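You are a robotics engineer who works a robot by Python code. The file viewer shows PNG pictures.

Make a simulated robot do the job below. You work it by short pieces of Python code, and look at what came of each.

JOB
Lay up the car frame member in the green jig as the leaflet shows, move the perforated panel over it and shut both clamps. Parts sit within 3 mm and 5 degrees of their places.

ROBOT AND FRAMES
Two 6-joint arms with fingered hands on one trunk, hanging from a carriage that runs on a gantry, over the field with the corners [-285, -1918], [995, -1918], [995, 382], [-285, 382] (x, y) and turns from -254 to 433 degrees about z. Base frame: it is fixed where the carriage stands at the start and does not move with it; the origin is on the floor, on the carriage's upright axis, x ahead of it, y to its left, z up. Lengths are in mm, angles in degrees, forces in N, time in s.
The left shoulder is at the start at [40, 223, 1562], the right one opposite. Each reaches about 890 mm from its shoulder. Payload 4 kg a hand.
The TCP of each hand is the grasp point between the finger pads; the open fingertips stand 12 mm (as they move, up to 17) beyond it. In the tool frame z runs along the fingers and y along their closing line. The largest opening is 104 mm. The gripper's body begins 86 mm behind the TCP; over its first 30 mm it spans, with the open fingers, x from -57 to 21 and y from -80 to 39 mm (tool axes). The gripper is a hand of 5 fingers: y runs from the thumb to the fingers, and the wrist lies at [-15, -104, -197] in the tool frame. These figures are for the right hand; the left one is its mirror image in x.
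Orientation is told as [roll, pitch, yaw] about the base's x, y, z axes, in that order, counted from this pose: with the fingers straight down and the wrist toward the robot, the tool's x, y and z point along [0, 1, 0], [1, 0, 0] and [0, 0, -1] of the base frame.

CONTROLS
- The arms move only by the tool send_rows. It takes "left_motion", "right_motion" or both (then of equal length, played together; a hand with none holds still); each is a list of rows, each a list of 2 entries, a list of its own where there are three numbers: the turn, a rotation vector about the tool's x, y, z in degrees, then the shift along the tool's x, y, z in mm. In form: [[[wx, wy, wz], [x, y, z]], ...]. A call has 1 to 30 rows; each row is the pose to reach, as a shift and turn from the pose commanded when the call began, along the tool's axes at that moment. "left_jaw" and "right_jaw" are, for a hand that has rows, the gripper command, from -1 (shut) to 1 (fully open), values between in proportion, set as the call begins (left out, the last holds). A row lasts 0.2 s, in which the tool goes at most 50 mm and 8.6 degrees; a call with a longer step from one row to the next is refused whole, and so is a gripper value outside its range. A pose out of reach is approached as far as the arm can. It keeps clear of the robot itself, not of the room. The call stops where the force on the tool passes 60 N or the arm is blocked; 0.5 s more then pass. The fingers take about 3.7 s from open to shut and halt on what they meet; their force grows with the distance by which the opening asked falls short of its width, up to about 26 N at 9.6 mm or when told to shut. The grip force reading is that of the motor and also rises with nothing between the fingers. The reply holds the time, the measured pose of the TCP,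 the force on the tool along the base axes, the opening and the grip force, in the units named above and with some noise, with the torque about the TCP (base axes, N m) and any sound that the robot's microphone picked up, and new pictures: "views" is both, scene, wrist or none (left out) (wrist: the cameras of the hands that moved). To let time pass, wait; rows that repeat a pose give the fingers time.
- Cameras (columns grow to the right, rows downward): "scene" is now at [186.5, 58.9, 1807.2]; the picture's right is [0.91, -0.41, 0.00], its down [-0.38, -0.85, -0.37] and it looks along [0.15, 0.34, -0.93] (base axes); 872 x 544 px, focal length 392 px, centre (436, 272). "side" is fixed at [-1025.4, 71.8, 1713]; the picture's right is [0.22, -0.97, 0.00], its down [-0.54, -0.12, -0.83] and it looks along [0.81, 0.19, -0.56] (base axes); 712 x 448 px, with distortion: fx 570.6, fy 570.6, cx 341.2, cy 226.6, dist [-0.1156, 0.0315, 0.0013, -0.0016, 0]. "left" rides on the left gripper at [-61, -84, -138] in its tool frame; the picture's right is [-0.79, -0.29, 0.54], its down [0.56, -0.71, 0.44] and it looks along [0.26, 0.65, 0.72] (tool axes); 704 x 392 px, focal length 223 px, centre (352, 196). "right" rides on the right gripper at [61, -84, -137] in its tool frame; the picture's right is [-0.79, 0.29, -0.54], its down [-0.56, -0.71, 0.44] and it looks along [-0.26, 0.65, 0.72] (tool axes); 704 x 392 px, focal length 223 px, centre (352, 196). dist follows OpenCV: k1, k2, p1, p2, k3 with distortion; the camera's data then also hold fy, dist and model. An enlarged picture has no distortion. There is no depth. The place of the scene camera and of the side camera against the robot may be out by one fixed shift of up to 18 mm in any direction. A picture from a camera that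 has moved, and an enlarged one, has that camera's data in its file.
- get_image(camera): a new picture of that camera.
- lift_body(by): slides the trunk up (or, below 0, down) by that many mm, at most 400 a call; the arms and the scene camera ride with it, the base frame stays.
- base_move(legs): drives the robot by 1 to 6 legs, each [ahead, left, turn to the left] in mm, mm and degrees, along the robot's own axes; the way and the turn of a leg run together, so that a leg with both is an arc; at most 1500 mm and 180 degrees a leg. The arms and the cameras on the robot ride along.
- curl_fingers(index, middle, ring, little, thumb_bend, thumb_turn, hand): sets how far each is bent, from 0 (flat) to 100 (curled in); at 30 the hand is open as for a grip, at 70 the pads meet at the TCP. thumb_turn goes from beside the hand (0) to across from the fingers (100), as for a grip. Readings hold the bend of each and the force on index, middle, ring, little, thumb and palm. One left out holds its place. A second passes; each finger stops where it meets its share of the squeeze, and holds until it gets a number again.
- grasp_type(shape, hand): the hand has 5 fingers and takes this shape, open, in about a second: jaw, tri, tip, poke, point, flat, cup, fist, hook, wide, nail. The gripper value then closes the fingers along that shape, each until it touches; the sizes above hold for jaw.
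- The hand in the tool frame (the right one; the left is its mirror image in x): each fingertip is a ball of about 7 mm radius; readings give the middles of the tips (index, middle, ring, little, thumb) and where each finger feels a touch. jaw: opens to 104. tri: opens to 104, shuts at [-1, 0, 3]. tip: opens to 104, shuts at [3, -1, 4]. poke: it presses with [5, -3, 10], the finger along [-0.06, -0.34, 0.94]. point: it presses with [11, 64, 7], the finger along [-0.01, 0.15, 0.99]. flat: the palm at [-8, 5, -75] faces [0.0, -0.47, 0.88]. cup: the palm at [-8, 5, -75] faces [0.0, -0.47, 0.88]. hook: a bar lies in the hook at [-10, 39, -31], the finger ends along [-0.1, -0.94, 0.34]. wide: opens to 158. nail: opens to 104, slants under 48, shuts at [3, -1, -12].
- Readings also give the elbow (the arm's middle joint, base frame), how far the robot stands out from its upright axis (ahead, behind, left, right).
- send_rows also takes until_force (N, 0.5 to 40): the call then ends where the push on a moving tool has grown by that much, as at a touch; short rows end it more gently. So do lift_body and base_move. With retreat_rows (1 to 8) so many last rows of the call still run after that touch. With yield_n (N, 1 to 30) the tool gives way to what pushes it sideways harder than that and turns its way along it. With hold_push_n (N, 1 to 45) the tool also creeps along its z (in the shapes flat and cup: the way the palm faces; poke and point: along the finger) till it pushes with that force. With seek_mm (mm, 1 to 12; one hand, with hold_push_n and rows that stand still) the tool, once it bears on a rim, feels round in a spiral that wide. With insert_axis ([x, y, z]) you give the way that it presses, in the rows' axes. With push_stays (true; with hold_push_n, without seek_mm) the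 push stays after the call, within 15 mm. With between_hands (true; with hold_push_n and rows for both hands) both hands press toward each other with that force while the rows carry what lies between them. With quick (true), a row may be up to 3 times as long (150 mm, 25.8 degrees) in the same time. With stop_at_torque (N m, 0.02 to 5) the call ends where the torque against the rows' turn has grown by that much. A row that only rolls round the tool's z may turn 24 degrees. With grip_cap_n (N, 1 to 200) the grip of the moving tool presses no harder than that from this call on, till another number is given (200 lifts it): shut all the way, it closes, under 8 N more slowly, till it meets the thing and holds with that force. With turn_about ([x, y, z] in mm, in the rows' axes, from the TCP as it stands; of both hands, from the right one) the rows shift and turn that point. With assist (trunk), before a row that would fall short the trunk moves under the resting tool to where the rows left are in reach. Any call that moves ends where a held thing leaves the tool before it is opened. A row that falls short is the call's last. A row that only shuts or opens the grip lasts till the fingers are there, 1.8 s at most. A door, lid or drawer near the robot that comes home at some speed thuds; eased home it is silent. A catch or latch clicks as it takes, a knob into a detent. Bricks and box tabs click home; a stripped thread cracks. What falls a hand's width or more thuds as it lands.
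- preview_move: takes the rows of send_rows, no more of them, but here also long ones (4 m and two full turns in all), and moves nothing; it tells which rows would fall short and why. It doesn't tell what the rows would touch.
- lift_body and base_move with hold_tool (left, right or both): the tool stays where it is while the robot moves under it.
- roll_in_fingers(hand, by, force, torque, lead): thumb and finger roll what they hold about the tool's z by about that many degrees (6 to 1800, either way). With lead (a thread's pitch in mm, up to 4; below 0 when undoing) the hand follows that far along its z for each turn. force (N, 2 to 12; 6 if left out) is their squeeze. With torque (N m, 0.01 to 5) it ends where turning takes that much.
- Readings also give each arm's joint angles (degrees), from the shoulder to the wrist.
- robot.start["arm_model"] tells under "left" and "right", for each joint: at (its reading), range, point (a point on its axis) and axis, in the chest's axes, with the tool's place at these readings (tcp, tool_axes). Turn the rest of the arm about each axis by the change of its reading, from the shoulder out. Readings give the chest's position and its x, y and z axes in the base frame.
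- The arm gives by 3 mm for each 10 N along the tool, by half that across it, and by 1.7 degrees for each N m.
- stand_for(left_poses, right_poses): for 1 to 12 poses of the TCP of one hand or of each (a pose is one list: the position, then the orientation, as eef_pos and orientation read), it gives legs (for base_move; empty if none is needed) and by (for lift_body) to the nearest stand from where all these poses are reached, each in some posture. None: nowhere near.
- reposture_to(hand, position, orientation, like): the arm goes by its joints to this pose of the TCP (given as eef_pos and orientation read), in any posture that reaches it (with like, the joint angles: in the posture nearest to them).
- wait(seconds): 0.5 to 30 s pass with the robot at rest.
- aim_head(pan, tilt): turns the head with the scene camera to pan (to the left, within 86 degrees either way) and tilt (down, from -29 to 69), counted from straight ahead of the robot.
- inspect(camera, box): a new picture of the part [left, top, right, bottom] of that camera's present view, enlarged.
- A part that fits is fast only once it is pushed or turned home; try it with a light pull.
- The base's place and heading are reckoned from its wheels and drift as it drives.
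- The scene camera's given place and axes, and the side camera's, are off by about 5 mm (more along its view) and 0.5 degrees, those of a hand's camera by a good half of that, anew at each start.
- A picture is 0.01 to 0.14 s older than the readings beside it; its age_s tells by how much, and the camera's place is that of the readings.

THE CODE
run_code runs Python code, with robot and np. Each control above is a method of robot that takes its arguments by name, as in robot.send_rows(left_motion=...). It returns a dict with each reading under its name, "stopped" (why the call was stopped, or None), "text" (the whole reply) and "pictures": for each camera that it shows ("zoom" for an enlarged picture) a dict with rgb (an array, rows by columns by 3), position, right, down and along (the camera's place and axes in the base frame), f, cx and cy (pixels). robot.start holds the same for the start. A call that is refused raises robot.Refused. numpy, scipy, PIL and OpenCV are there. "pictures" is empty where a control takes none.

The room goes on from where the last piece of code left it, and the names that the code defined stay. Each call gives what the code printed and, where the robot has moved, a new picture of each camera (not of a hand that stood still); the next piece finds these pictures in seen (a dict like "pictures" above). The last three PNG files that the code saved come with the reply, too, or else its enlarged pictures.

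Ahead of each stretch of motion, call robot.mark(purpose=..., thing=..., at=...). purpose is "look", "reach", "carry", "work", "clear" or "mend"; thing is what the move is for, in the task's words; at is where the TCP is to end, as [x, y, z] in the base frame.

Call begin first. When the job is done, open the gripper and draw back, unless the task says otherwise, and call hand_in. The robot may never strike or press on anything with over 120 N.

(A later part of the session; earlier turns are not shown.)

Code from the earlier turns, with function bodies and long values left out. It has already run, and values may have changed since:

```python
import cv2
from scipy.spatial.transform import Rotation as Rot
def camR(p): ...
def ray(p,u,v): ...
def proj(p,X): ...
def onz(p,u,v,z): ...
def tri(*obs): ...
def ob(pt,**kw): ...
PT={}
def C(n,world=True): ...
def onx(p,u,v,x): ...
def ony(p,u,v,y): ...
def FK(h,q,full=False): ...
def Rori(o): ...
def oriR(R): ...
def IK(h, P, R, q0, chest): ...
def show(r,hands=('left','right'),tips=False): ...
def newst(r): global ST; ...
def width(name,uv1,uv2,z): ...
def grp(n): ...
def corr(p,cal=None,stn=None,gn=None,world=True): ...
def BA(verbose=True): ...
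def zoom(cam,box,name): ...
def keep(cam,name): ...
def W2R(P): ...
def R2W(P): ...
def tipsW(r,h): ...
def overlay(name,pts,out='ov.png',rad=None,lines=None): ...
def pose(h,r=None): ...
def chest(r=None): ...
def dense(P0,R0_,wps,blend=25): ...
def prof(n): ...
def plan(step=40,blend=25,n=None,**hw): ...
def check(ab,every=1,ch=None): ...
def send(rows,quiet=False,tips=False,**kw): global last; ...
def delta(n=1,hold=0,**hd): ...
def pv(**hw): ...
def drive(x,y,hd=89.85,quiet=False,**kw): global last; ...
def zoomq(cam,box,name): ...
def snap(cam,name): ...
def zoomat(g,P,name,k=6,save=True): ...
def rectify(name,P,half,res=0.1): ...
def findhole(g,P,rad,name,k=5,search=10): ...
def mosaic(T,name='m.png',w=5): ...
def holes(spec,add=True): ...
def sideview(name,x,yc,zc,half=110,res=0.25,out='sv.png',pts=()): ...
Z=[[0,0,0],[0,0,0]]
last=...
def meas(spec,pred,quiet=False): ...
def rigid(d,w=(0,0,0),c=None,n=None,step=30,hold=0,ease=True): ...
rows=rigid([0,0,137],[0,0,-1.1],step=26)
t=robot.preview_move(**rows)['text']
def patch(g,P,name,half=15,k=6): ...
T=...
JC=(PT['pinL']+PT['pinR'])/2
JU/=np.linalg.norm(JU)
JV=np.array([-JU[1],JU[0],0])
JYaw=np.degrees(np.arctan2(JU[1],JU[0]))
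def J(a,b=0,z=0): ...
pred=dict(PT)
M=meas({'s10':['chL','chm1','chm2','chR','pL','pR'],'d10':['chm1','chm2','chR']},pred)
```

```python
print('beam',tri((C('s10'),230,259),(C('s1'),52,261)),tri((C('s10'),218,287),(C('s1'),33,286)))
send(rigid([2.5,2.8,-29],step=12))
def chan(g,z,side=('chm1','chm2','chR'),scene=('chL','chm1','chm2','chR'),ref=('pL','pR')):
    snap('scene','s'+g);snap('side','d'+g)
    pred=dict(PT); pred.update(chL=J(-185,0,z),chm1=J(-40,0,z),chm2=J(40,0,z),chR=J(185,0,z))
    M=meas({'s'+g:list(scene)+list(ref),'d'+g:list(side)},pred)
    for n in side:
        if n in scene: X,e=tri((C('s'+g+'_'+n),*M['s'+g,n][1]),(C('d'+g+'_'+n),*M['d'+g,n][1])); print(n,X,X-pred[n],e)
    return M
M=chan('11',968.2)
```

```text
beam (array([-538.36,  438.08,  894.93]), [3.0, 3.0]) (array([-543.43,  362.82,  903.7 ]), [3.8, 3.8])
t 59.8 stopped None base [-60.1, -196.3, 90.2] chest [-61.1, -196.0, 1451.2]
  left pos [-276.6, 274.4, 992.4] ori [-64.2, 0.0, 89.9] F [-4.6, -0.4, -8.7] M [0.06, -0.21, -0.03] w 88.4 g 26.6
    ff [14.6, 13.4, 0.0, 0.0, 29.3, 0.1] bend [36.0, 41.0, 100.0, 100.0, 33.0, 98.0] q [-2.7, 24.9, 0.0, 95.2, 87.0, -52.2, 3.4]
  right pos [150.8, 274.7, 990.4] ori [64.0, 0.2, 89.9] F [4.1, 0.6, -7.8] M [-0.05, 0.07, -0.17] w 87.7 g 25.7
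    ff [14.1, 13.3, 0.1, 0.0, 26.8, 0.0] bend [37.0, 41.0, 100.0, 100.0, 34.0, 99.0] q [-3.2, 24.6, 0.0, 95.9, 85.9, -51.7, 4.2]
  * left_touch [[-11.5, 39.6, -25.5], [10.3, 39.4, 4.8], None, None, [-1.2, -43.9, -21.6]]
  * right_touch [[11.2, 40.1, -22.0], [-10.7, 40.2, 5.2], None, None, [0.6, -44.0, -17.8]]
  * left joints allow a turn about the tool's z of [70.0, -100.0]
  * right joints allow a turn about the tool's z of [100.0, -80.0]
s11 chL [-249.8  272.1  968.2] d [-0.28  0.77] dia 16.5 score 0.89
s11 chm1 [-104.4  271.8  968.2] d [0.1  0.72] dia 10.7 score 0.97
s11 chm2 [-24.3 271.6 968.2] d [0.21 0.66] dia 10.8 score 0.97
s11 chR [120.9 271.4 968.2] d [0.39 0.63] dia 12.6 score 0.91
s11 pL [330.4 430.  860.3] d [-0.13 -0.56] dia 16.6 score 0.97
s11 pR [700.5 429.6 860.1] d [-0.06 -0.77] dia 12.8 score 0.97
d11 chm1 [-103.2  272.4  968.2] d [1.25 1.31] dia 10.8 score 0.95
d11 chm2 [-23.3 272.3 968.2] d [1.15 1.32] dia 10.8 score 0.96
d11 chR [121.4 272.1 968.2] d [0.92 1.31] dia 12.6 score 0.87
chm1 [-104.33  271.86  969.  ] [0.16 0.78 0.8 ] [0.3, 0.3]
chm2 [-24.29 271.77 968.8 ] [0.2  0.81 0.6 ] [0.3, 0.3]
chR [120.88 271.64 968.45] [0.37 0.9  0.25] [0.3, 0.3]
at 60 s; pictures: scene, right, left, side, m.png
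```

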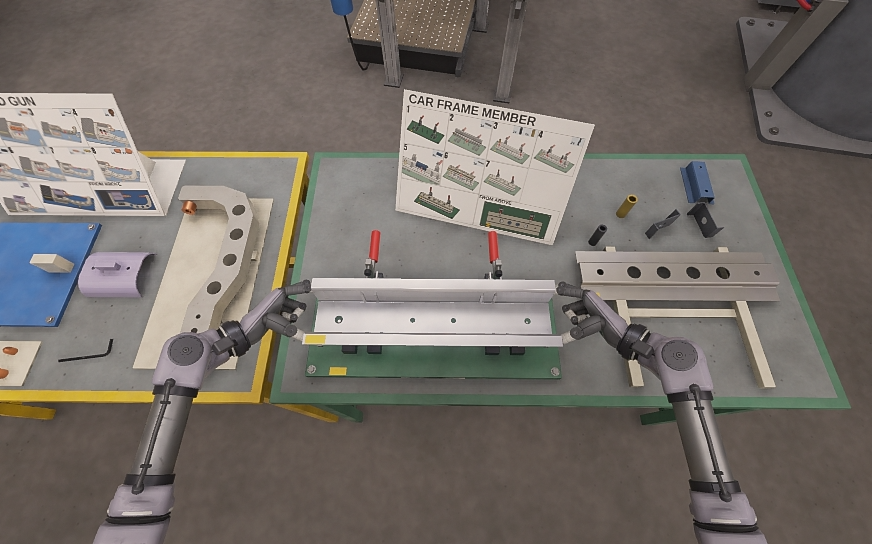

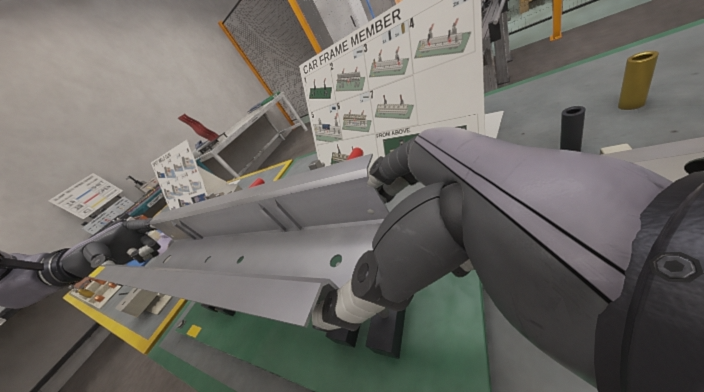

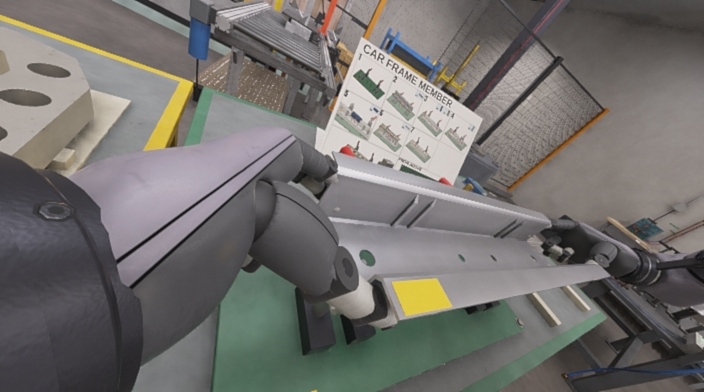

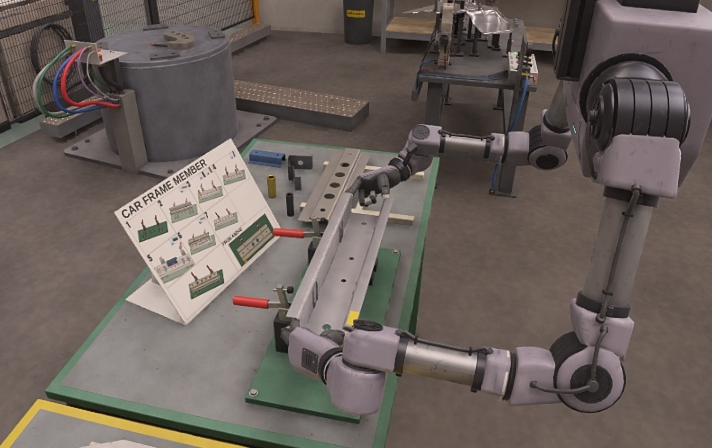

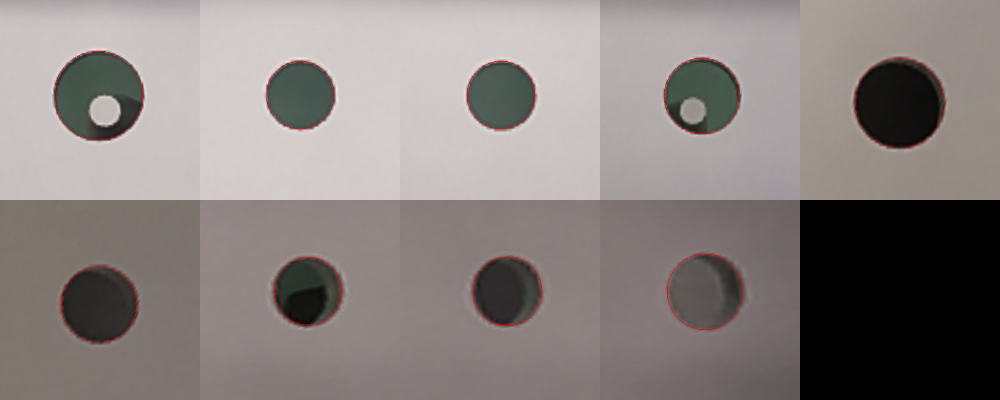

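```python
print([onz(C('s10'),u,v,828).round(0) for u,v in [(205,375),(235,310),(250,270)]])
def rpath(ds,hands=('left','right')):
    return {h+'_motion':[[[0,0,0],(pose(h)[1].T@np.array(d,float)).tolist()] for d in ds] for h in hands}
ds=[[-.25,-.8,z] for z in np.linspace(-5,-108,22)]
robot.mark(purpose='carry',thing='frame member channel',at=[150.5,274,884])
send(rpath(ds),until_force=10)
M=chan('12',863+pose('right')[0][2]-884.8,side=('chm1','chm2'),ref=())
zoom('scene',[290,250,580,400],'s12_all')
```

```text
[array([-568.,  188.,  828.]), array([-536.,  340.,  828.]), array([-523.,  445.,  828.])]
t 65.0 stopped stopped in row 22 (right hand): the force on the tool changed by as much as was asked; the commanded pose now lies on the row's line, as far along as the tool got base [-60.1, -196.3, 90.2] chest [-61.0, -196.0, 1451.0]
  left pos [-275.2, 274.5, 886.2] ori [-64.5, -0.1, 90.2] F [-1.4, 0.1, -8.1] M [0.05, -0.12, 0.07] w 88.7 g 26.3
    ff [14.0, 13.3, 0.0, 0.0, 27.5, 0.1] bend [36.0, 41.0, 100.0, 100.0, 33.0, 98.0] q [5.2, 19.5, 0.0, 67.4, 96.6, -54.8, -21.9]
  right pos [150.6, 275.5, 885.4] ori [64.1, 0.0, 89.8] F [1.2, 0.5, -6.0] M [0.01, 0.06, -0.13] w 87.6 g 26.1
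    ff [13.7, 13.4, 0.1, 0.0, 27.0, 0.0] bend [36.0, 42.0, 100.0, 100.0, 34.0, 99.0] q [4.8, 19.1, 0.0, 68.3, 95.9, -54.1, -21.5]
  * left_touch [[-11.0, 39.7, -25.9], [10.1, 40.3, 4.7], None, None, [-1.9, -44.0, -22.1]]
  * right_touch [[11.4, 40.1, -22.0], [-9.5, 39.1, 4.5], None, None, [1.4, -45.2, -18.5]]
  * left joints allow a turn about the tool's z of [20.0, -140.0]
  * right joints allow a turn about the tool's z of [140.0, -20.0]
  * stopped in row 22 (right hand) the force on the tool changed by as much as was asked; the commanded pose now lies on the row's line, as far along as the tool got
s12 chL [-250.   270.7  863.6] d [-0.56 -0.6 ] dia 16.8 score 0.67
s12 chm1 [-104.8  270.6  863.6] d [-0.32 -0.52] dia 10.7 score 0.81
s12 chm2 [-24.7 270.5 863.6] d [-0.23 -0.45] dia 10.8 score 0.79
s12 chR [120.6 270.6 863.6] d [ 0.09 -0.14] dia 13.1 score 0.66
d12 chm1 [-104.7  271.1  863.6] d [-0.17  0.05] dia 10.9 score 0.82
d12 chm2 [-24.7 271.  863.6] d [-0.25  0.08] dia 10.9 score 0.82
chm1 [-104.8   270.84  863.65] [-0.31 -0.24  0.05] [0.3, 0.3]
chm2 [-24.7  270.81 863.48] [-0.21 -0.15 -0.12] [0.3, 0.3]
at 65 s; pictures: scene, right, left, side, m.png, s12_all.png
```

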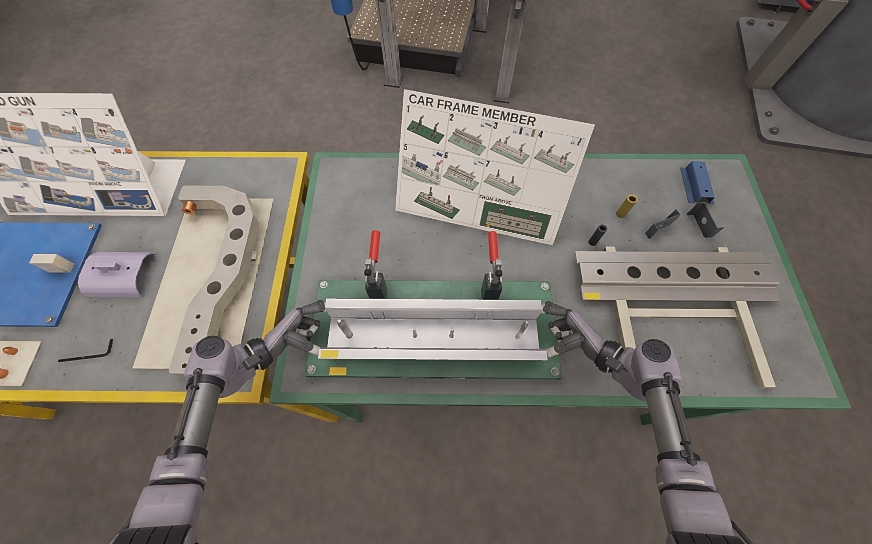

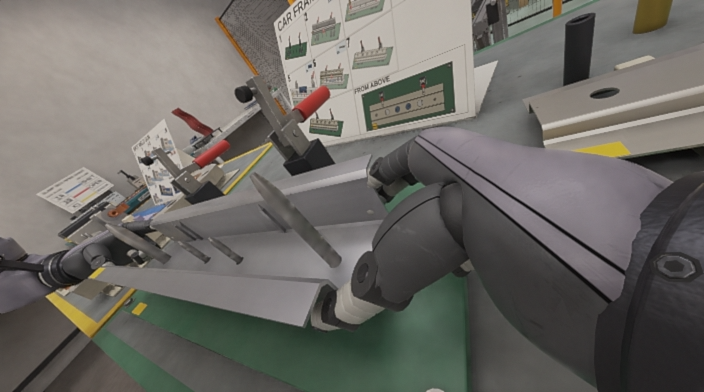

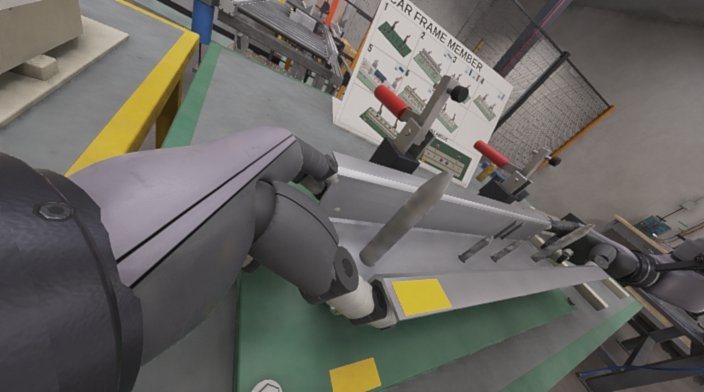

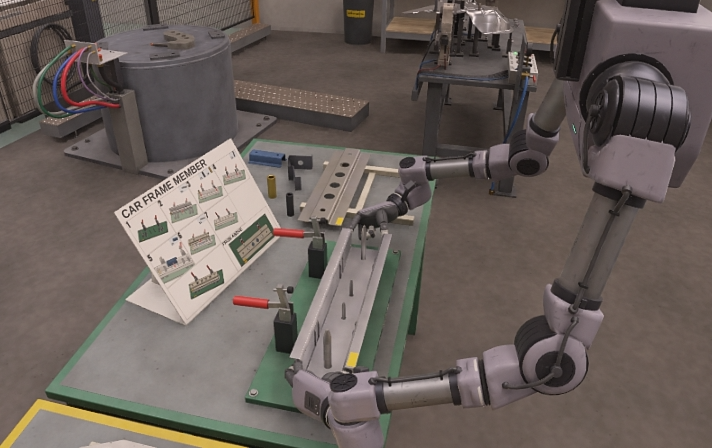

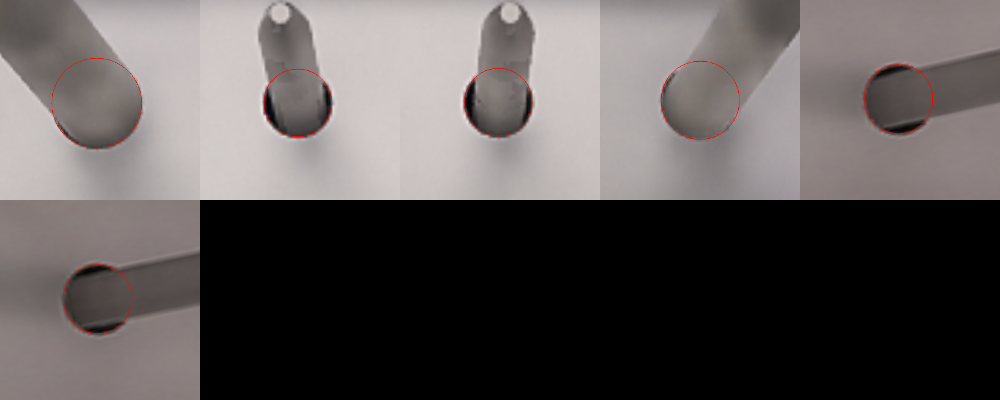

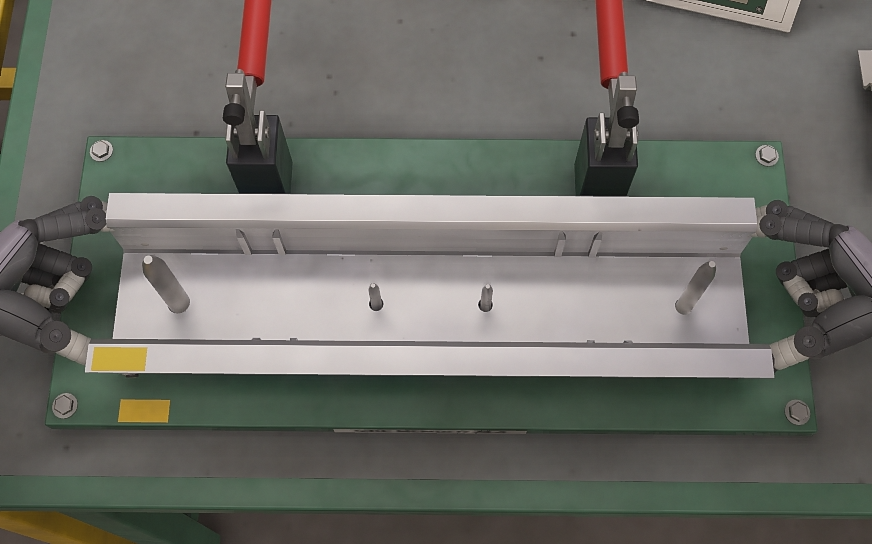

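```python
robot.mark(purpose='clear',thing='frame member channel',at=[195,275,906])
def tz(d,up=0,h='left'): return [[0,0,0],(np.array([0,0,d])+pose(h)[1].T@np.array([0,0,up])).tolist()]
rows={h+'_motion':[tz(0,-1.5,h),tz(0,-2.5,h),tz(0,-2.5,h),tz(-2,-2.5,h),tz(-10,-2.5,h),tz(-24,-2.5,h),tz(-40,-2.5,h),tz(-52,-2.5,h)] for h in('left','right')}
send(rows,left_jaw=1,right_jaw=1)
M=chan('13',863.2,side=('chm1','chm2'),ref=('pL',))
zoom('scene',[290,270,440,385],'s13_L');zoom('scene',[430,270,580,385],'s13_R');zoom('side',[280,205,400,380],'d13_ch')
```

```text
t 67.2 stopped None base [-60.1, -196.3, 90.2] chest [-61.1, -194.5, 1449.7]
  left pos [-323.1, 273.8, 905.3] ori [-64.2, 0.1, 90.0] F [0.2, -0.1, 0.8] M [-0.01, -0.02, -0.03] w 100.1 g 0.0
    ff [0.0, 0.0, 0.0, 0.1, 0.0, 0.1] bend [30.0, 30.0, 95.0, 96.0, 32.0, 97.0] q [5.5, 25.1, 0.0, 67.3, 101.2, -57.0, -21.3]
  right pos [195.7, 275.7, 907.6] ori [64.0, -0.1, 90.0] F [0.9, 0.9, -0.2] M [0.03, 0.0, 0.0] w 101.8 g 0.1
    ff [0.0, 0.0, 0.1, 0.1, 0.1, 0.1] bend [31.0, 30.0, 95.0, 96.0, 30.0, 98.0] q [4.9, 24.8, 0.0, 68.9, 100.3, -56.2, -20.4]
  * left joints allow a turn about the tool's z of [20.0, -140.0]
  * right joints allow a turn about the tool's z of [140.0, -30.0]
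s13 chL [-250.2  270.8  863.2] d [-0.67 -0.51] dia 16.8 score 0.66
s13 chm1 [-104.9  270.6  863.2] d [-0.42 -0.44] dia 10.7 score 0.79
s13 chm2 [-24.8 270.6 863.2] d [-0.35 -0.37] dia 10.8 score 0.79
s13 chR [120.5 270.7 863.2] d [ 0.01 -0.08] dia 13.1 score 0.66
s13 pL [330.4 429.9 860.3] d [-0.07 -0.57] dia 16.6 score 0.97
d13 chm1 [-104.6  271.2  863.2] d [-0.14  0.12] dia 10.9 score 0.82
d13 chm2 [-24.6 271.1 863.2] d [-0.13  0.13] dia 10.9 score 0.82
chm1 [-104.9   270.89  863.36] [-0.41 -0.2   0.16] [0.3, 0.3]
chm2 [-24.83 270.82 863.3 ] [-0.34 -0.14  0.1 ] [0.2, 0.2]
at 67 s; pictures: scene, right, left, side, s13_L.png, s13_R.png, d13_ch.png
```

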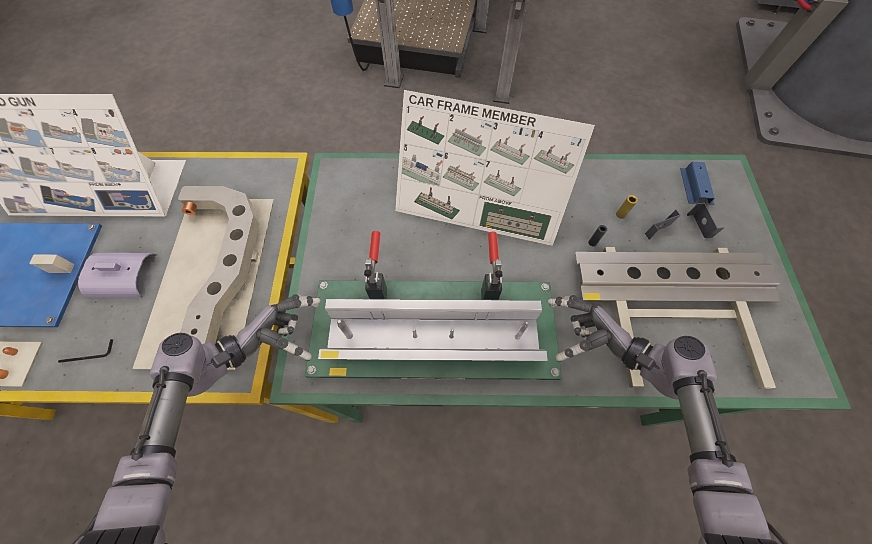

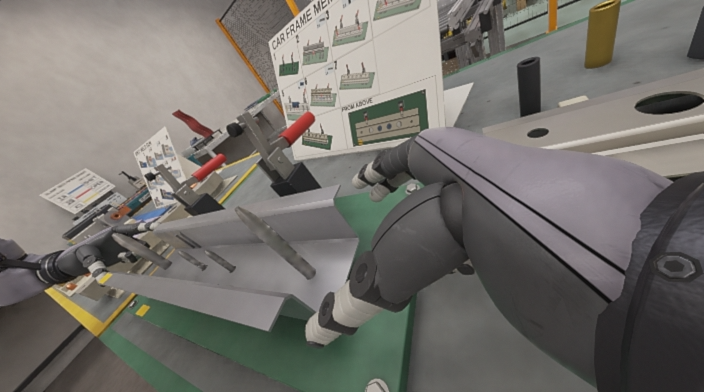

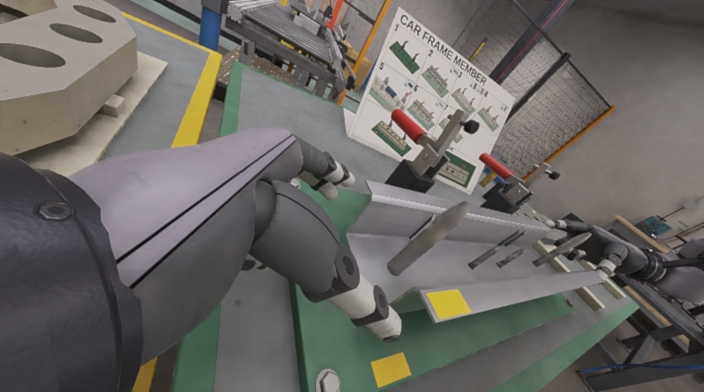

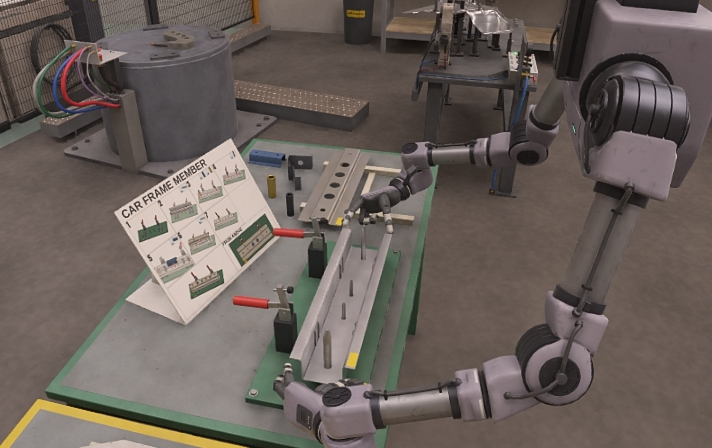

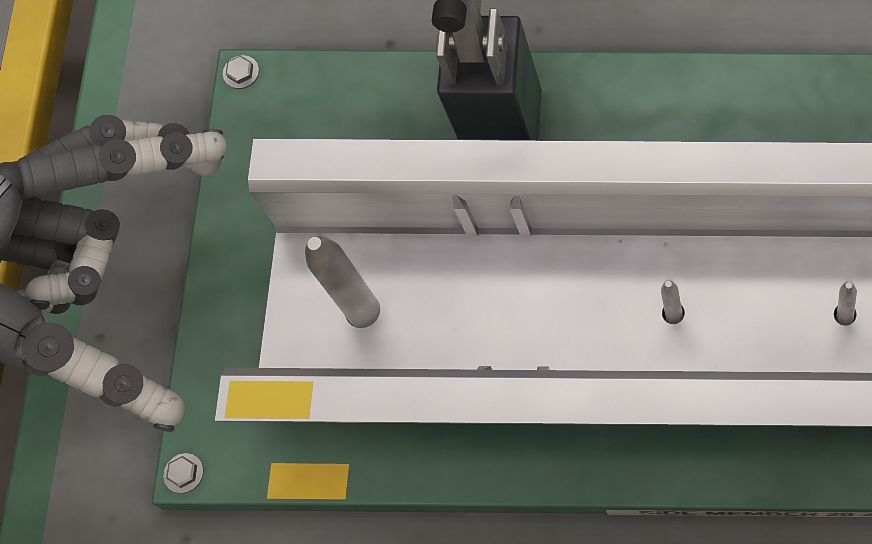

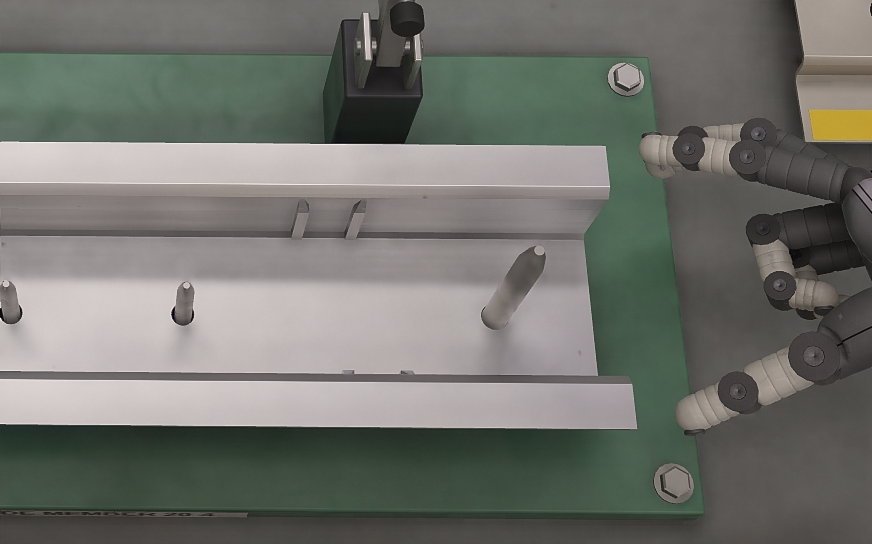

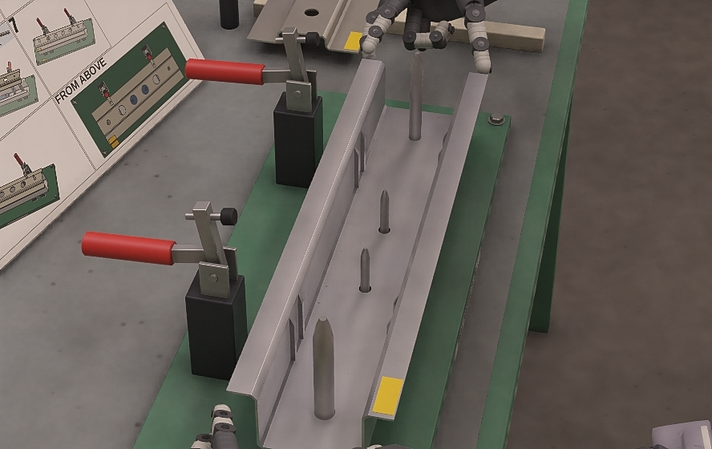

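```python
def toJ(P): d=np.array(P)-JC; return np.array([d[:2]@JU[:2],d[:2]@JV[:2],P[2]])
for n,uv,z in [('s13_L',(471,235),863.3),('s13_L',(525,235),863.3),('s13_R',(297,239),863.3),('s13_R',(351,239),863.3),('s13_L',(484.5,366),903),('s13_L',(543.5,366),903),('s13_R',(348,370),903),('s13_R',(407,370.5),903),('s13_L',(314,243),963.4),('s13_R',(539,250.5),963.4),('s13_L',(670,283),909.3),('s13_R',(185.5,285),909.3),('s13_L',(253,139),918.2),('s13_L',(215,420.5),918.2),('s13_R',(606,146),918.2),('s13_R',(637,429),918.2)]:
    print(n,uv,toJ(onz(C(n),*uv,z)))
snap('left','l13');snap('right','r13')
zoom('left',[380,95,620,290],'l13_pins'); zoom('right',[90,95,350,290],'r13_pins')
print([toJ(onx(C('d0_clampR'),u,v,x)) for u,v,x in [(302,153,65.5-12),(80,102,65.5),(234,114,65.5),(345,44,65.5),(286,21,65.5),(254,187,49)]])
print([toJ(onx(C('d0_clampL'),u,v,x)) for u,v,x in [(321.5,158,-194.5-12),(119,103,-194.5),(259,118,-194.5),(360,61,-194.5),(305,44,-194.5),(279,186,-211)]])
```

```text
s13_L (471, 235) [-137.88   36.74  863.3 ]
s13_L (525, 235) [-112.2    36.97  863.3 ]
s13_R (297, 239) [ 94.03  36.76 863.3 ]
s13_R (351, 239) [119.62  36.98 863.3 ]
s13_L (484.5, 366) [-120.14  -36.33  903.  ]
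s13_L (543.5, 366) [-94.23 -36.09 903.  ]
s13_R (348, 370) [110.49 -36.04 903.  ]
s13_R (407, 370.5) [136.3  -36.03 903.  ]
s13_L (314, 243) [-185.53   -0.19  963.4 ]
s13_R (539, 250.5) [184.79  -0.26 963.4 ]
s13_L (670, 283) [-39.54   0.13 909.3 ]
s13_R (185.5, 285) [ 39.38  -0.1  909.3 ]
s13_L (253, 139) [-231.02   63.49  918.2 ]
s13_L (215, 420.5) [-230.62  -64.69  918.2 ]
s13_R (606, 146) [230.05  63.95 918.2 ]
s13_R (637, 429) [229.85 -64.13 918.2 ]
[array([117.84, 100.57, 945.14]), array([129.67, 213.54, 948.9 ]), array([129.78, 136.82, 953.73]), array([ 129.87,   82.1 , 1001.11]), array([ 129.82,  110.  , 1009.65]), array([113.3 , 123.26, 925.  ])]
[array([-142.16,  101.08,  944.25]), array([-130.33,  213.62,  948.47]), array([-130.22,  137.56,  953.29]), array([-130.13,   81.97, 1001.13]), array([-130.18,  109.93, 1006.71]), array([-146.7 ,  123.26,  924.76])]
at 67 s; pictures: l13_pins.png, r13_pins.png
```

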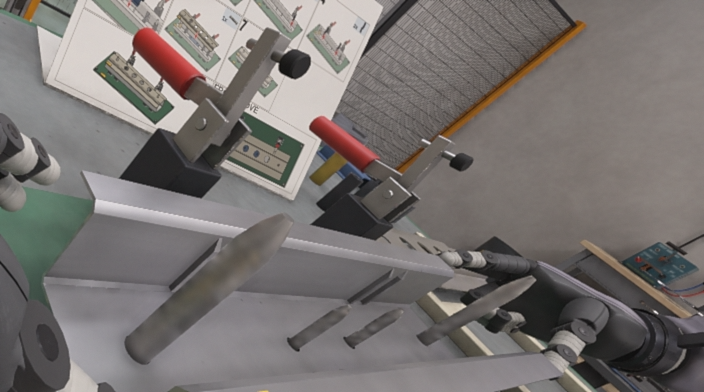

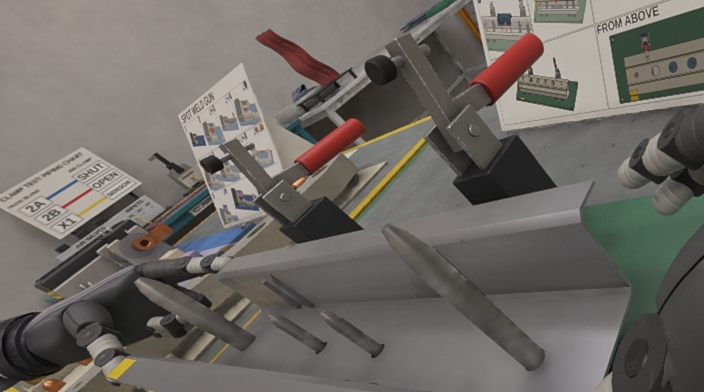

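```python
ob('pinL',l13_pins=(290,218),r13_pins=(138,282),s13_L=(314,243)); ob('pinR',l13_pins=(533,279),r13_pins=(385.5,227),s13_R=(539,250.5))
ob('pinm1',l13_pins=(349,307),s13_L=(670,283)); ob('pinm2',l13_pins=(403,310.5),r13_pins=(322,312),s13_R=(185.5,285))
ob('jBL',l13_pins=(82,172),s13_L=(253,139),d13_ch=(227,390)); ob('jBR',r13_pins=(595,180),s13_R=(606,146))
ob('pL',s13_pL=M['s13','pL'][1])
s=BA(['pinL','pinR','pinm1','pinm2','jBL','jBR','black','gold'])
def jaw(w): return float(w/52-1)
c=chest()
robot.mark(purpose='reach',thing='black sleeve',at=W2R(PT['black']+[0,0,-8]).tolist())
rows,ab=plan(step=42,blend=50,left=[([-325,272,985],[-40,0,80]),([-255,262,1050],[0,0,45])],right=[([205,285,960],[45,0,90]),([c[0]+270,c[1]+530,965],[0,0,100])]); check(ab,3)
t=robot.preview_move(**rows)['text']; print(t)
```

```text
pinR [120.7 271.3 962.7] {'s0_jig': 0.7, 'd0_clampR': 0.1, 's1_jigR': 0.2, 'l1_jig': 1.3, 'l13_pins': 0.6, 'r13_pins': 0.1, 's13_R': 0.1}
pinm2 [-24.4 271.4 908.7] {'s0_jig': 0.7, 'd0_clampL': 0.3, 's1_jigL': 0.4, 'l13_pins': 0.8, 'r13_pins': 0.8, 's13_R': 0.7}
pinm1 [-104.3  271.6  908.6] {'s0_jig': 0.6, 'd0_clampL': 0.2, 's1_jigL': 0.6, 'l13_pins': 0.5, 's13_L': 1.5}
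gold [431.1 620.  891.3] {'s0_small': 0.5, 'd0_small': 0.2, 's1_small': 0.2, 'r1_small': 0.3, 'l2_bulk': 0.4}
pinL [-249.4  271.4  962.9] {'s1_jigL': 0.3, 'd0_clampL': 0.6, 'l13_pins': 1.0, 'r13_pins': 1.6, 's13_L': 0.3}
black [342.  533.3 891.4] {'s1_small': 0.2, 'r1_small': 0.3, 'd0_small': 0.2, 'l1_jig': 0.8}
jBL [-295.1  335.2  917.4] {'l13_pins': 0.8, 's13_L': 0.1, 'd13_ch': 1.2}
jBR [166.1 335.7 917.1] {'r13_pins': 0.0, 's13_R': 0.0}
cost 106.4 {'scene': array([ 0.18, -0.37, -0.22,  9.23,  0.44, -5.28]), 'side': array([  0.35,   0.13,  -0.03,   3.65, -12.28,  -5.11]), 'left': array([-0.18,  0.16, -0.28, -1.44,  0.77, -0.22]), 'right': array([ 0.2 , -0.22, -0.06, -0.59,  2.75,  3.21])} {2: array([-0.69, -0.82, -0.01]), 4: array([-0.66,  0.06, -0.02])}
left 0 [-323.  274.  914.] [  4.  26.   0.  72.  97. -56. -18.] 0.0
left 3 [-324.  272.  972.] [ -0.  27.   0.  97.  72. -61.  -0.] 0.0
left 6 [-303.  269. 1006.] [  1.  22.   0. 108.  55. -73.  -5.] 0.0
left 9 [-275.  265. 1031.] [  5.  11.   0. 115.  39. -88. -20.] 0.0
left 12 [-255.  262. 1050.] [  7.  -1.   0. 119.  25. -97. -36.] 0.0
right 0 [197. 277. 914.] [  3.  25.   0.  74.  97. -55. -17.] 0.0
right 3 [204. 286. 953.] [ -2.  25.   0.  94.  69. -53.   4.] 0.0
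right 6 [206. 303. 962.] [  2.  19.   0.  99.  46. -62.   5.] 0.0
right 9 [208. 322. 964.] [  6.  10.   0.  99.  24. -68.  -2.] 0.0
right 12 [209. 336. 965.] [  9.   3.   0.  97.   9. -69. -10.] 0.0
every row is in reach
left fingertips at the last pose, as now bent (base frame): [[-204.0, 297.0, 1047.0], [-219.0, 312.0, 1046.0], [-276.0, 277.0, 1105.0], [-290.0, 286.0, 1112.0], [-296.0, 221.0, 1048.0]]
right fingertips at the last pose, as now bent (base frame): [[187.0, 391.0, 961.0], [207.0, 395.0, 960.0], [234.0, 333.0, 1019.0], [251.0, 333.0, 1026.0], [218.0, 276.0, 962.0]]
at 67 s; pictures: scene, side
```

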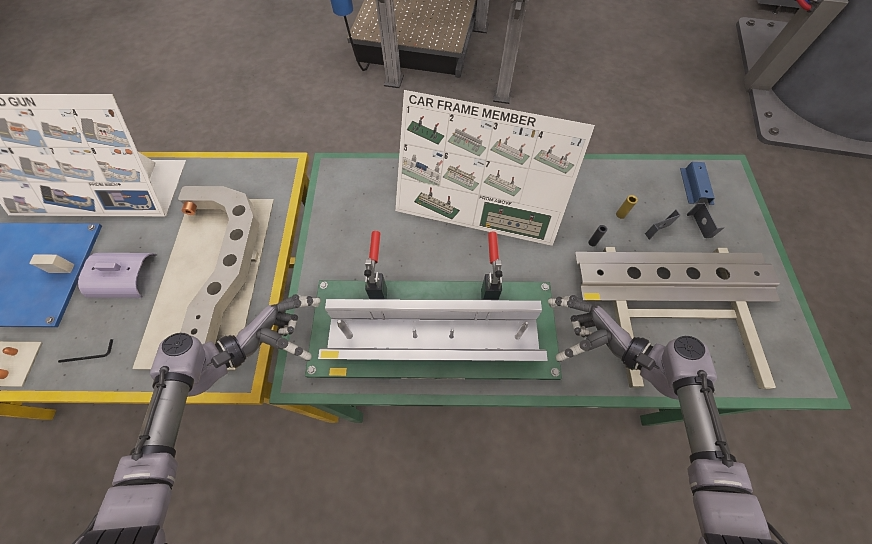

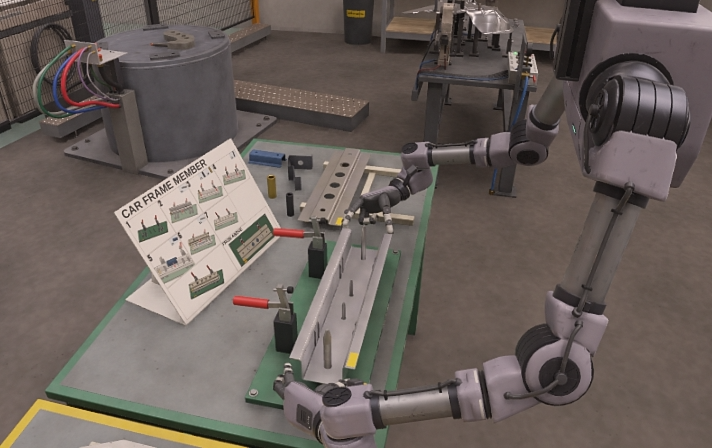

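```python
JC=(PT['pinL']+PT['pinR'])/2; JU=(PT['pinR']-PT['pinL']); JU[2]=0; JU/=np.linalg.norm(JU); JV=np.array([-JU[1],JU[0],0]); JYaw=np.degrees(np.arctan2(JU[1],JU[0])); print(JC,JYaw)
send(rows,left_jaw=jaw(56),right_jaw=jaw(52))
c=chest(); d=W2R(PT['black'])-pose('right')[0]
drive(c[0]+d[0],c[1]+d[1],hd=90)
snap('scene','s14');snap('right','r14');snap('side','d14')
M=meas({'s14':['pR'],'r14':['pL']},PT)
mosaic([patch(g,PT[n],n) for g,n in [('s14','boltFL'),('s14','boltBL'),('s14','pinR'),('s14','gold'),('r14','black'),('d14','black')]],'m2.png',3)
```

```text
[-64.35 271.31 962.82] -0.017353870882805714
t 70.2 stopped None base [-60.1, -196.3, 90.2] chest [-60.9, -194.6, 1449.7]
  left pos [-252.2, 263.2, 1049.9] ori [0.1, 0.0, 45.2] F [-0.5, -0.1, 0.1] M [-0.02, 0.0, -0.01] w 55.4 g 0.0
    ff [0.0, 0.0, 0.0, 0.0, 0.0, 0.0] bend [49.0, 49.0, 95.0, 96.0, 49.0, 100.0] q [7.1, -1.1, 0.0, 118.9, 24.2, -97.4, -35.7]
  right pos [210.0, 335.0, 963.8] ori [0.1, 0.2, 100.1] F [-0.1, 0.5, -0.7] M [-0.01, 0.05, 0.02] w 51.2 g 0.1
    ff [0.0, 0.0, 0.1, 0.0, 0.0, 0.1] bend [50.0, 50.0, 95.0, 96.0, 50.0, 100.0] q [8.7, 3.2, 0.0, 96.9, 9.5, -69.2, -9.9]
  * left joints allow a turn about the tool's z of [40.0, -20.0]
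  * right joints allow a turn about the tool's z of [60.0, -140.0]
t 72.3 stopped None base [70.4, 3.6, 89.9] chest [73.7, 3.5, 1450.0]
  left pos [-117.4, 464.2, 1050.6] ori [0.0, 0.1, 45.0] F [-0.2, 0.0, -0.1] M [0.04, 0.01, 0.01] w 55.4 g 0.1
    ff [0.0, 0.1, 0.0, 0.0, 0.1, 0.1] bend [49.0, 49.0, 95.0, 96.0, 49.0, 100.0] q [7.1, -1.1, 0.0, 118.9, 24.2, -97.4, -35.6]
  right pos [344.4, 533.1, 963.8] ori [0.1, 0.1, 99.8] F [1.0, -0.1, 0.0] M [0.03, -0.01, -0.01] w 51.2 g 0.0
    ff [0.1, 0.1, 0.0, 0.0, 0.1, 0.0] bend [50.0, 50.0, 95.0, 96.0, 50.0, 100.0] q [8.6, 3.2, 0.0, 96.9, 9.5, -69.2, -9.8]
s14 pR [701.  431.6 859.6] d [0.29 0.29] dia 12.7 score 0.97
r14 pL [332.2 431.1 859.7] d [ 1.52 -0.11] dia 16.7 score 0.99
at 72 s; pictures: scene, right, left, side, m.png, m2.png
```

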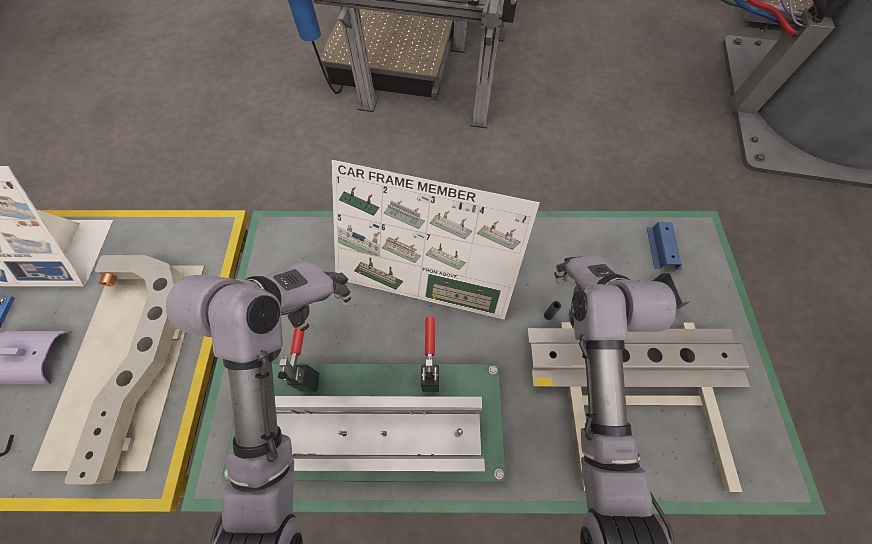

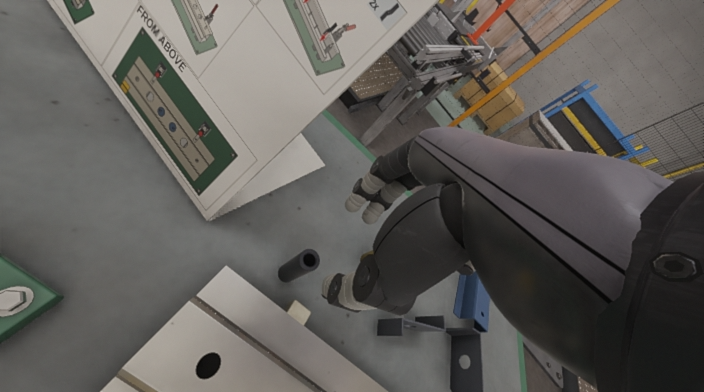

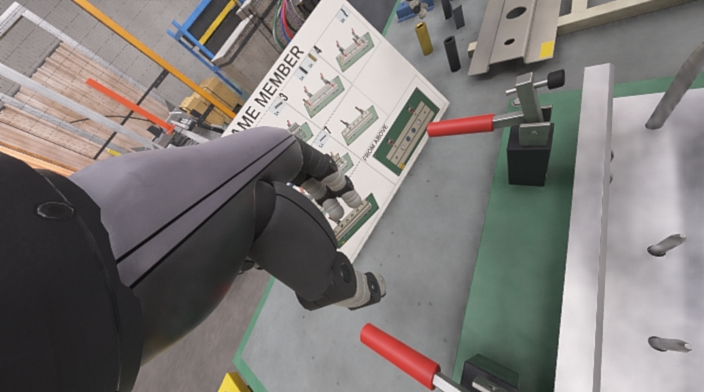

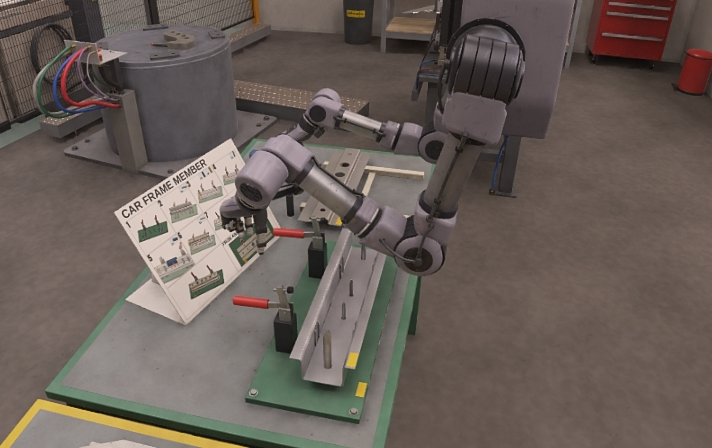

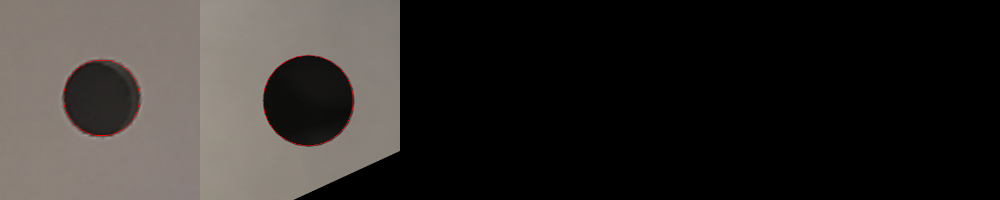

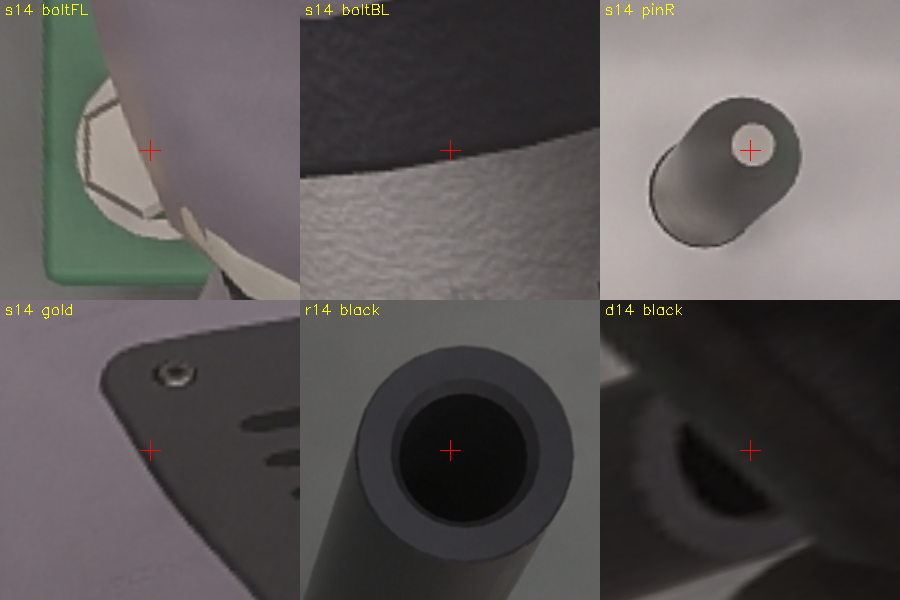

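```python
o=[0,0,100]; g=W2R(PT['black']+[1.5,-.3,-6.5])-Rori(o)@np.array([-1,0.5,0])
robot.mark(purpose='reach',thing='black sleeve',at=g.tolist())
rows,ab=plan(step=25,right=[(g+[0,0,40],o),(g,o)]); send(rows)
send({'right_motion':[Z]},right_jaw=-1,grip_cap_n=12,tips=True)
snap('right','r15'); zoomat('r15',PT['black']+[0,0,-10],'g',4)
```

```text
t 73.6 stopped None base [70.7, 4.1, 89.9] chest [73.8, 3.9, 1450.0]
  right pos [343.9, 533.3, 884.3] ori [0.2, 0.1, 99.8] F [-0.2, 0.0, -0.9] M [0.0, 0.02, 0.0] w 51.2 g 0.1
    ff [0.0, 0.1, 0.0, 0.1, 0.1, 0.0] bend [50.0, 50.0, 95.0, 96.0, 50.0, 100.0] q [8.5, 2.5, 0.0, 82.6, 10.2, -55.0, -12.6]
  * right joints allow a turn about the tool's z of [130.0, -90.0]
t 75.9 stopped None base [70.7, 4.1, 89.9] chest [73.9, 3.9, 1450.0]
  right pos [344.0, 533.0, 884.3] ori [0.2, 0.1, 99.8] F [-0.4, -0.2, -0.3] M [0.02, 0.01, -0.02] w 0.0 g 4.9
    ff [0.1, 0.0, 0.0, 0.1, 0.0, 0.0] bend [70.0, 71.0, 95.0, 96.0, 70.0, 100.0] q [8.5, 2.5, 0.0, 82.7, 10.1, -55.0, -12.6]
    tips [[6.0, 3.5, 3.7], [-10.5, 2.4, 3.5], [-25.9, -7.7, -56.1], [-41.8, -9.7, -62.2], [-0.2, -5.8, 2.9]]
  * left_mean force [-0.01, 0.04, 0.02]
  * right_mean force [-0.04, 0.0, -0.05]
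  * right joints allow a turn about the tool's z of [130.0, -90.0]
at 76 s; pictures: scene, right, side, r15_g.png
```

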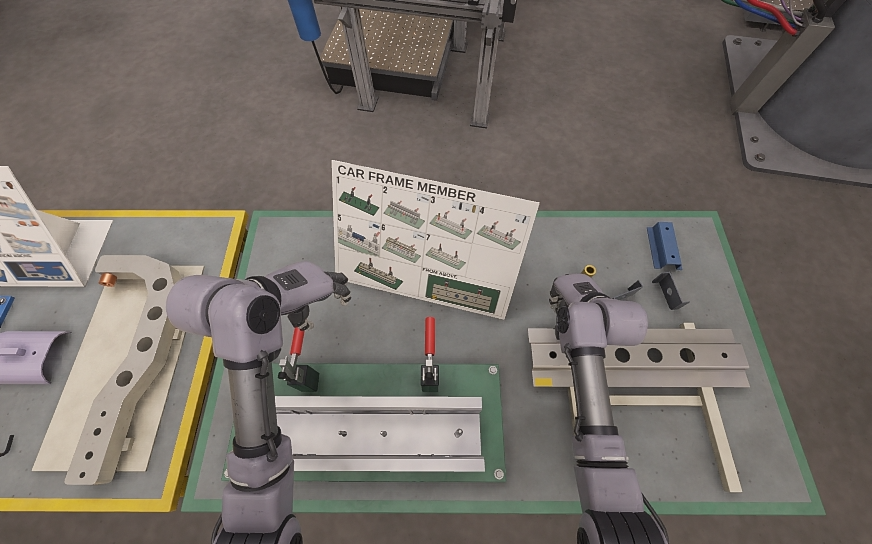

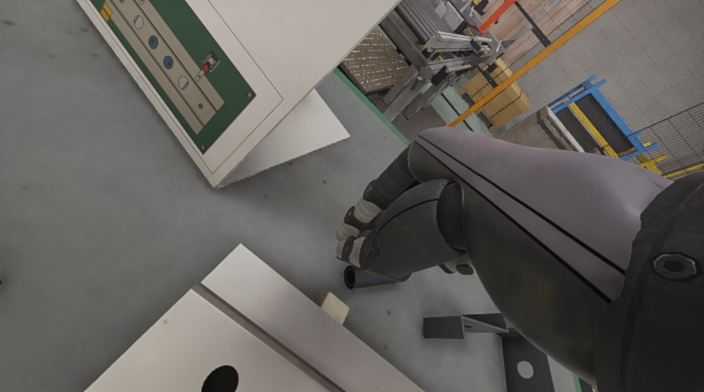

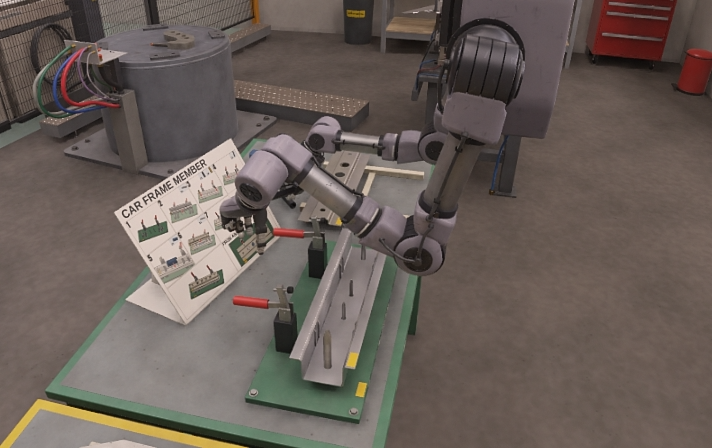

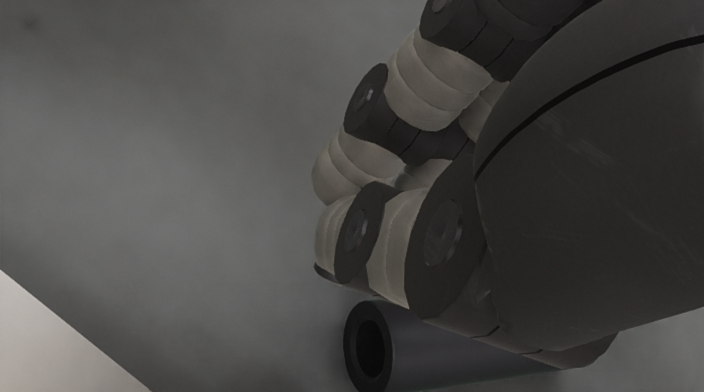

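```python
print(last['text'])
snap('scene','s15');snap('left','l15');snap('side','d15');snap('right','r15')
P=PT['black']+[30,10,-55]
zoomat('r15',P,'b',3);zoomat('l15',P,'b',5);zoomat('s15',P+[60,20,0],'b',4)
```

```text
time_s: 75.9
left_eef_pos: [-117.3, 464.5, 1050.6]
left_orientation: [0.0, 0.1, 45.0]
left_ft_force: [0.3, -0.3, -0.1]
left_mean force: [-0.01, 0.04, 0.02]
left_moment: [0.0, 0.01, 0.02]
left_grip_width: 55.4
left_grasp_force: 0.0
left_shape: tri
left_bend: [49.0, 49.0, 95.0, 96.0, 49.0, 100.0]
left_finger forces: [0.0, 0.0, 0.1, 0.0, 0.0, 0.1]
left_fingertips: [[-9.6, 34.5, 4.6], [10.2, 34.8, 4.6], [26.3, -7.0, -55.6], [42.4, -10.2, -62.2], [0.4, -36.4, 2.7]]
left_joint angles: [7.1, -1.1, 0.0, 118.9, 24.2, -97.4, -35.6]
left_elbow: [-143.5, 120.3, 1114.9]
right_eef_pos: [344.0, 533.0, 884.3]
right_orientation: [0.2, 0.1, 99.8]
right_ft_force: [-0.4, -0.2, -0.3]
right_mean force: [-0.04, 0.0, -0.05]
right_moment: [0.02, 0.01, -0.02]
right_grip_width: 0.0
right_grasp_force: 4.9
right_shape: tri
right_bend: [70.0, 71.0, 95.0, 96.0, 70.0, 100.0]
right_finger forces: [0.1, 0.0, 0.0, 0.1, 0.0, 0.0]
right_fingertips: [[6.0, 3.5, 3.7], [-10.5, 2.4, 3.5], [-25.9, -7.7, -56.1], [-41.8, -9.7, -62.2], [-0.2, -5.8, 2.9]]
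right_joint angles: [8.5, 2.5, 0.0, 82.7, 10.1, -55.0, -12.6]
right_elbow: [309.9, 122.6, 1114.2]
right joints allow a turn about the tool's z of: [130.0, -90.0]
trunk travel left (down, up): [-623.0, 177.0]
robot x, y, heading: [70.7, 4.1, 89.9]
stands out: [576.0, 94.0, 323.0, 343.0]
chest position: [73.9, 3.9, 1450.0]
chest axes: [[0.0033, 1.0, 0.0], [-1.0, 0.0033, 0.0], [0.0, 0.0, 1.0]]
head pan, tilt: [0.1, 64.9]
at 76 s; pictures: r15_b.png, l15_b.png, s15_b.png
```

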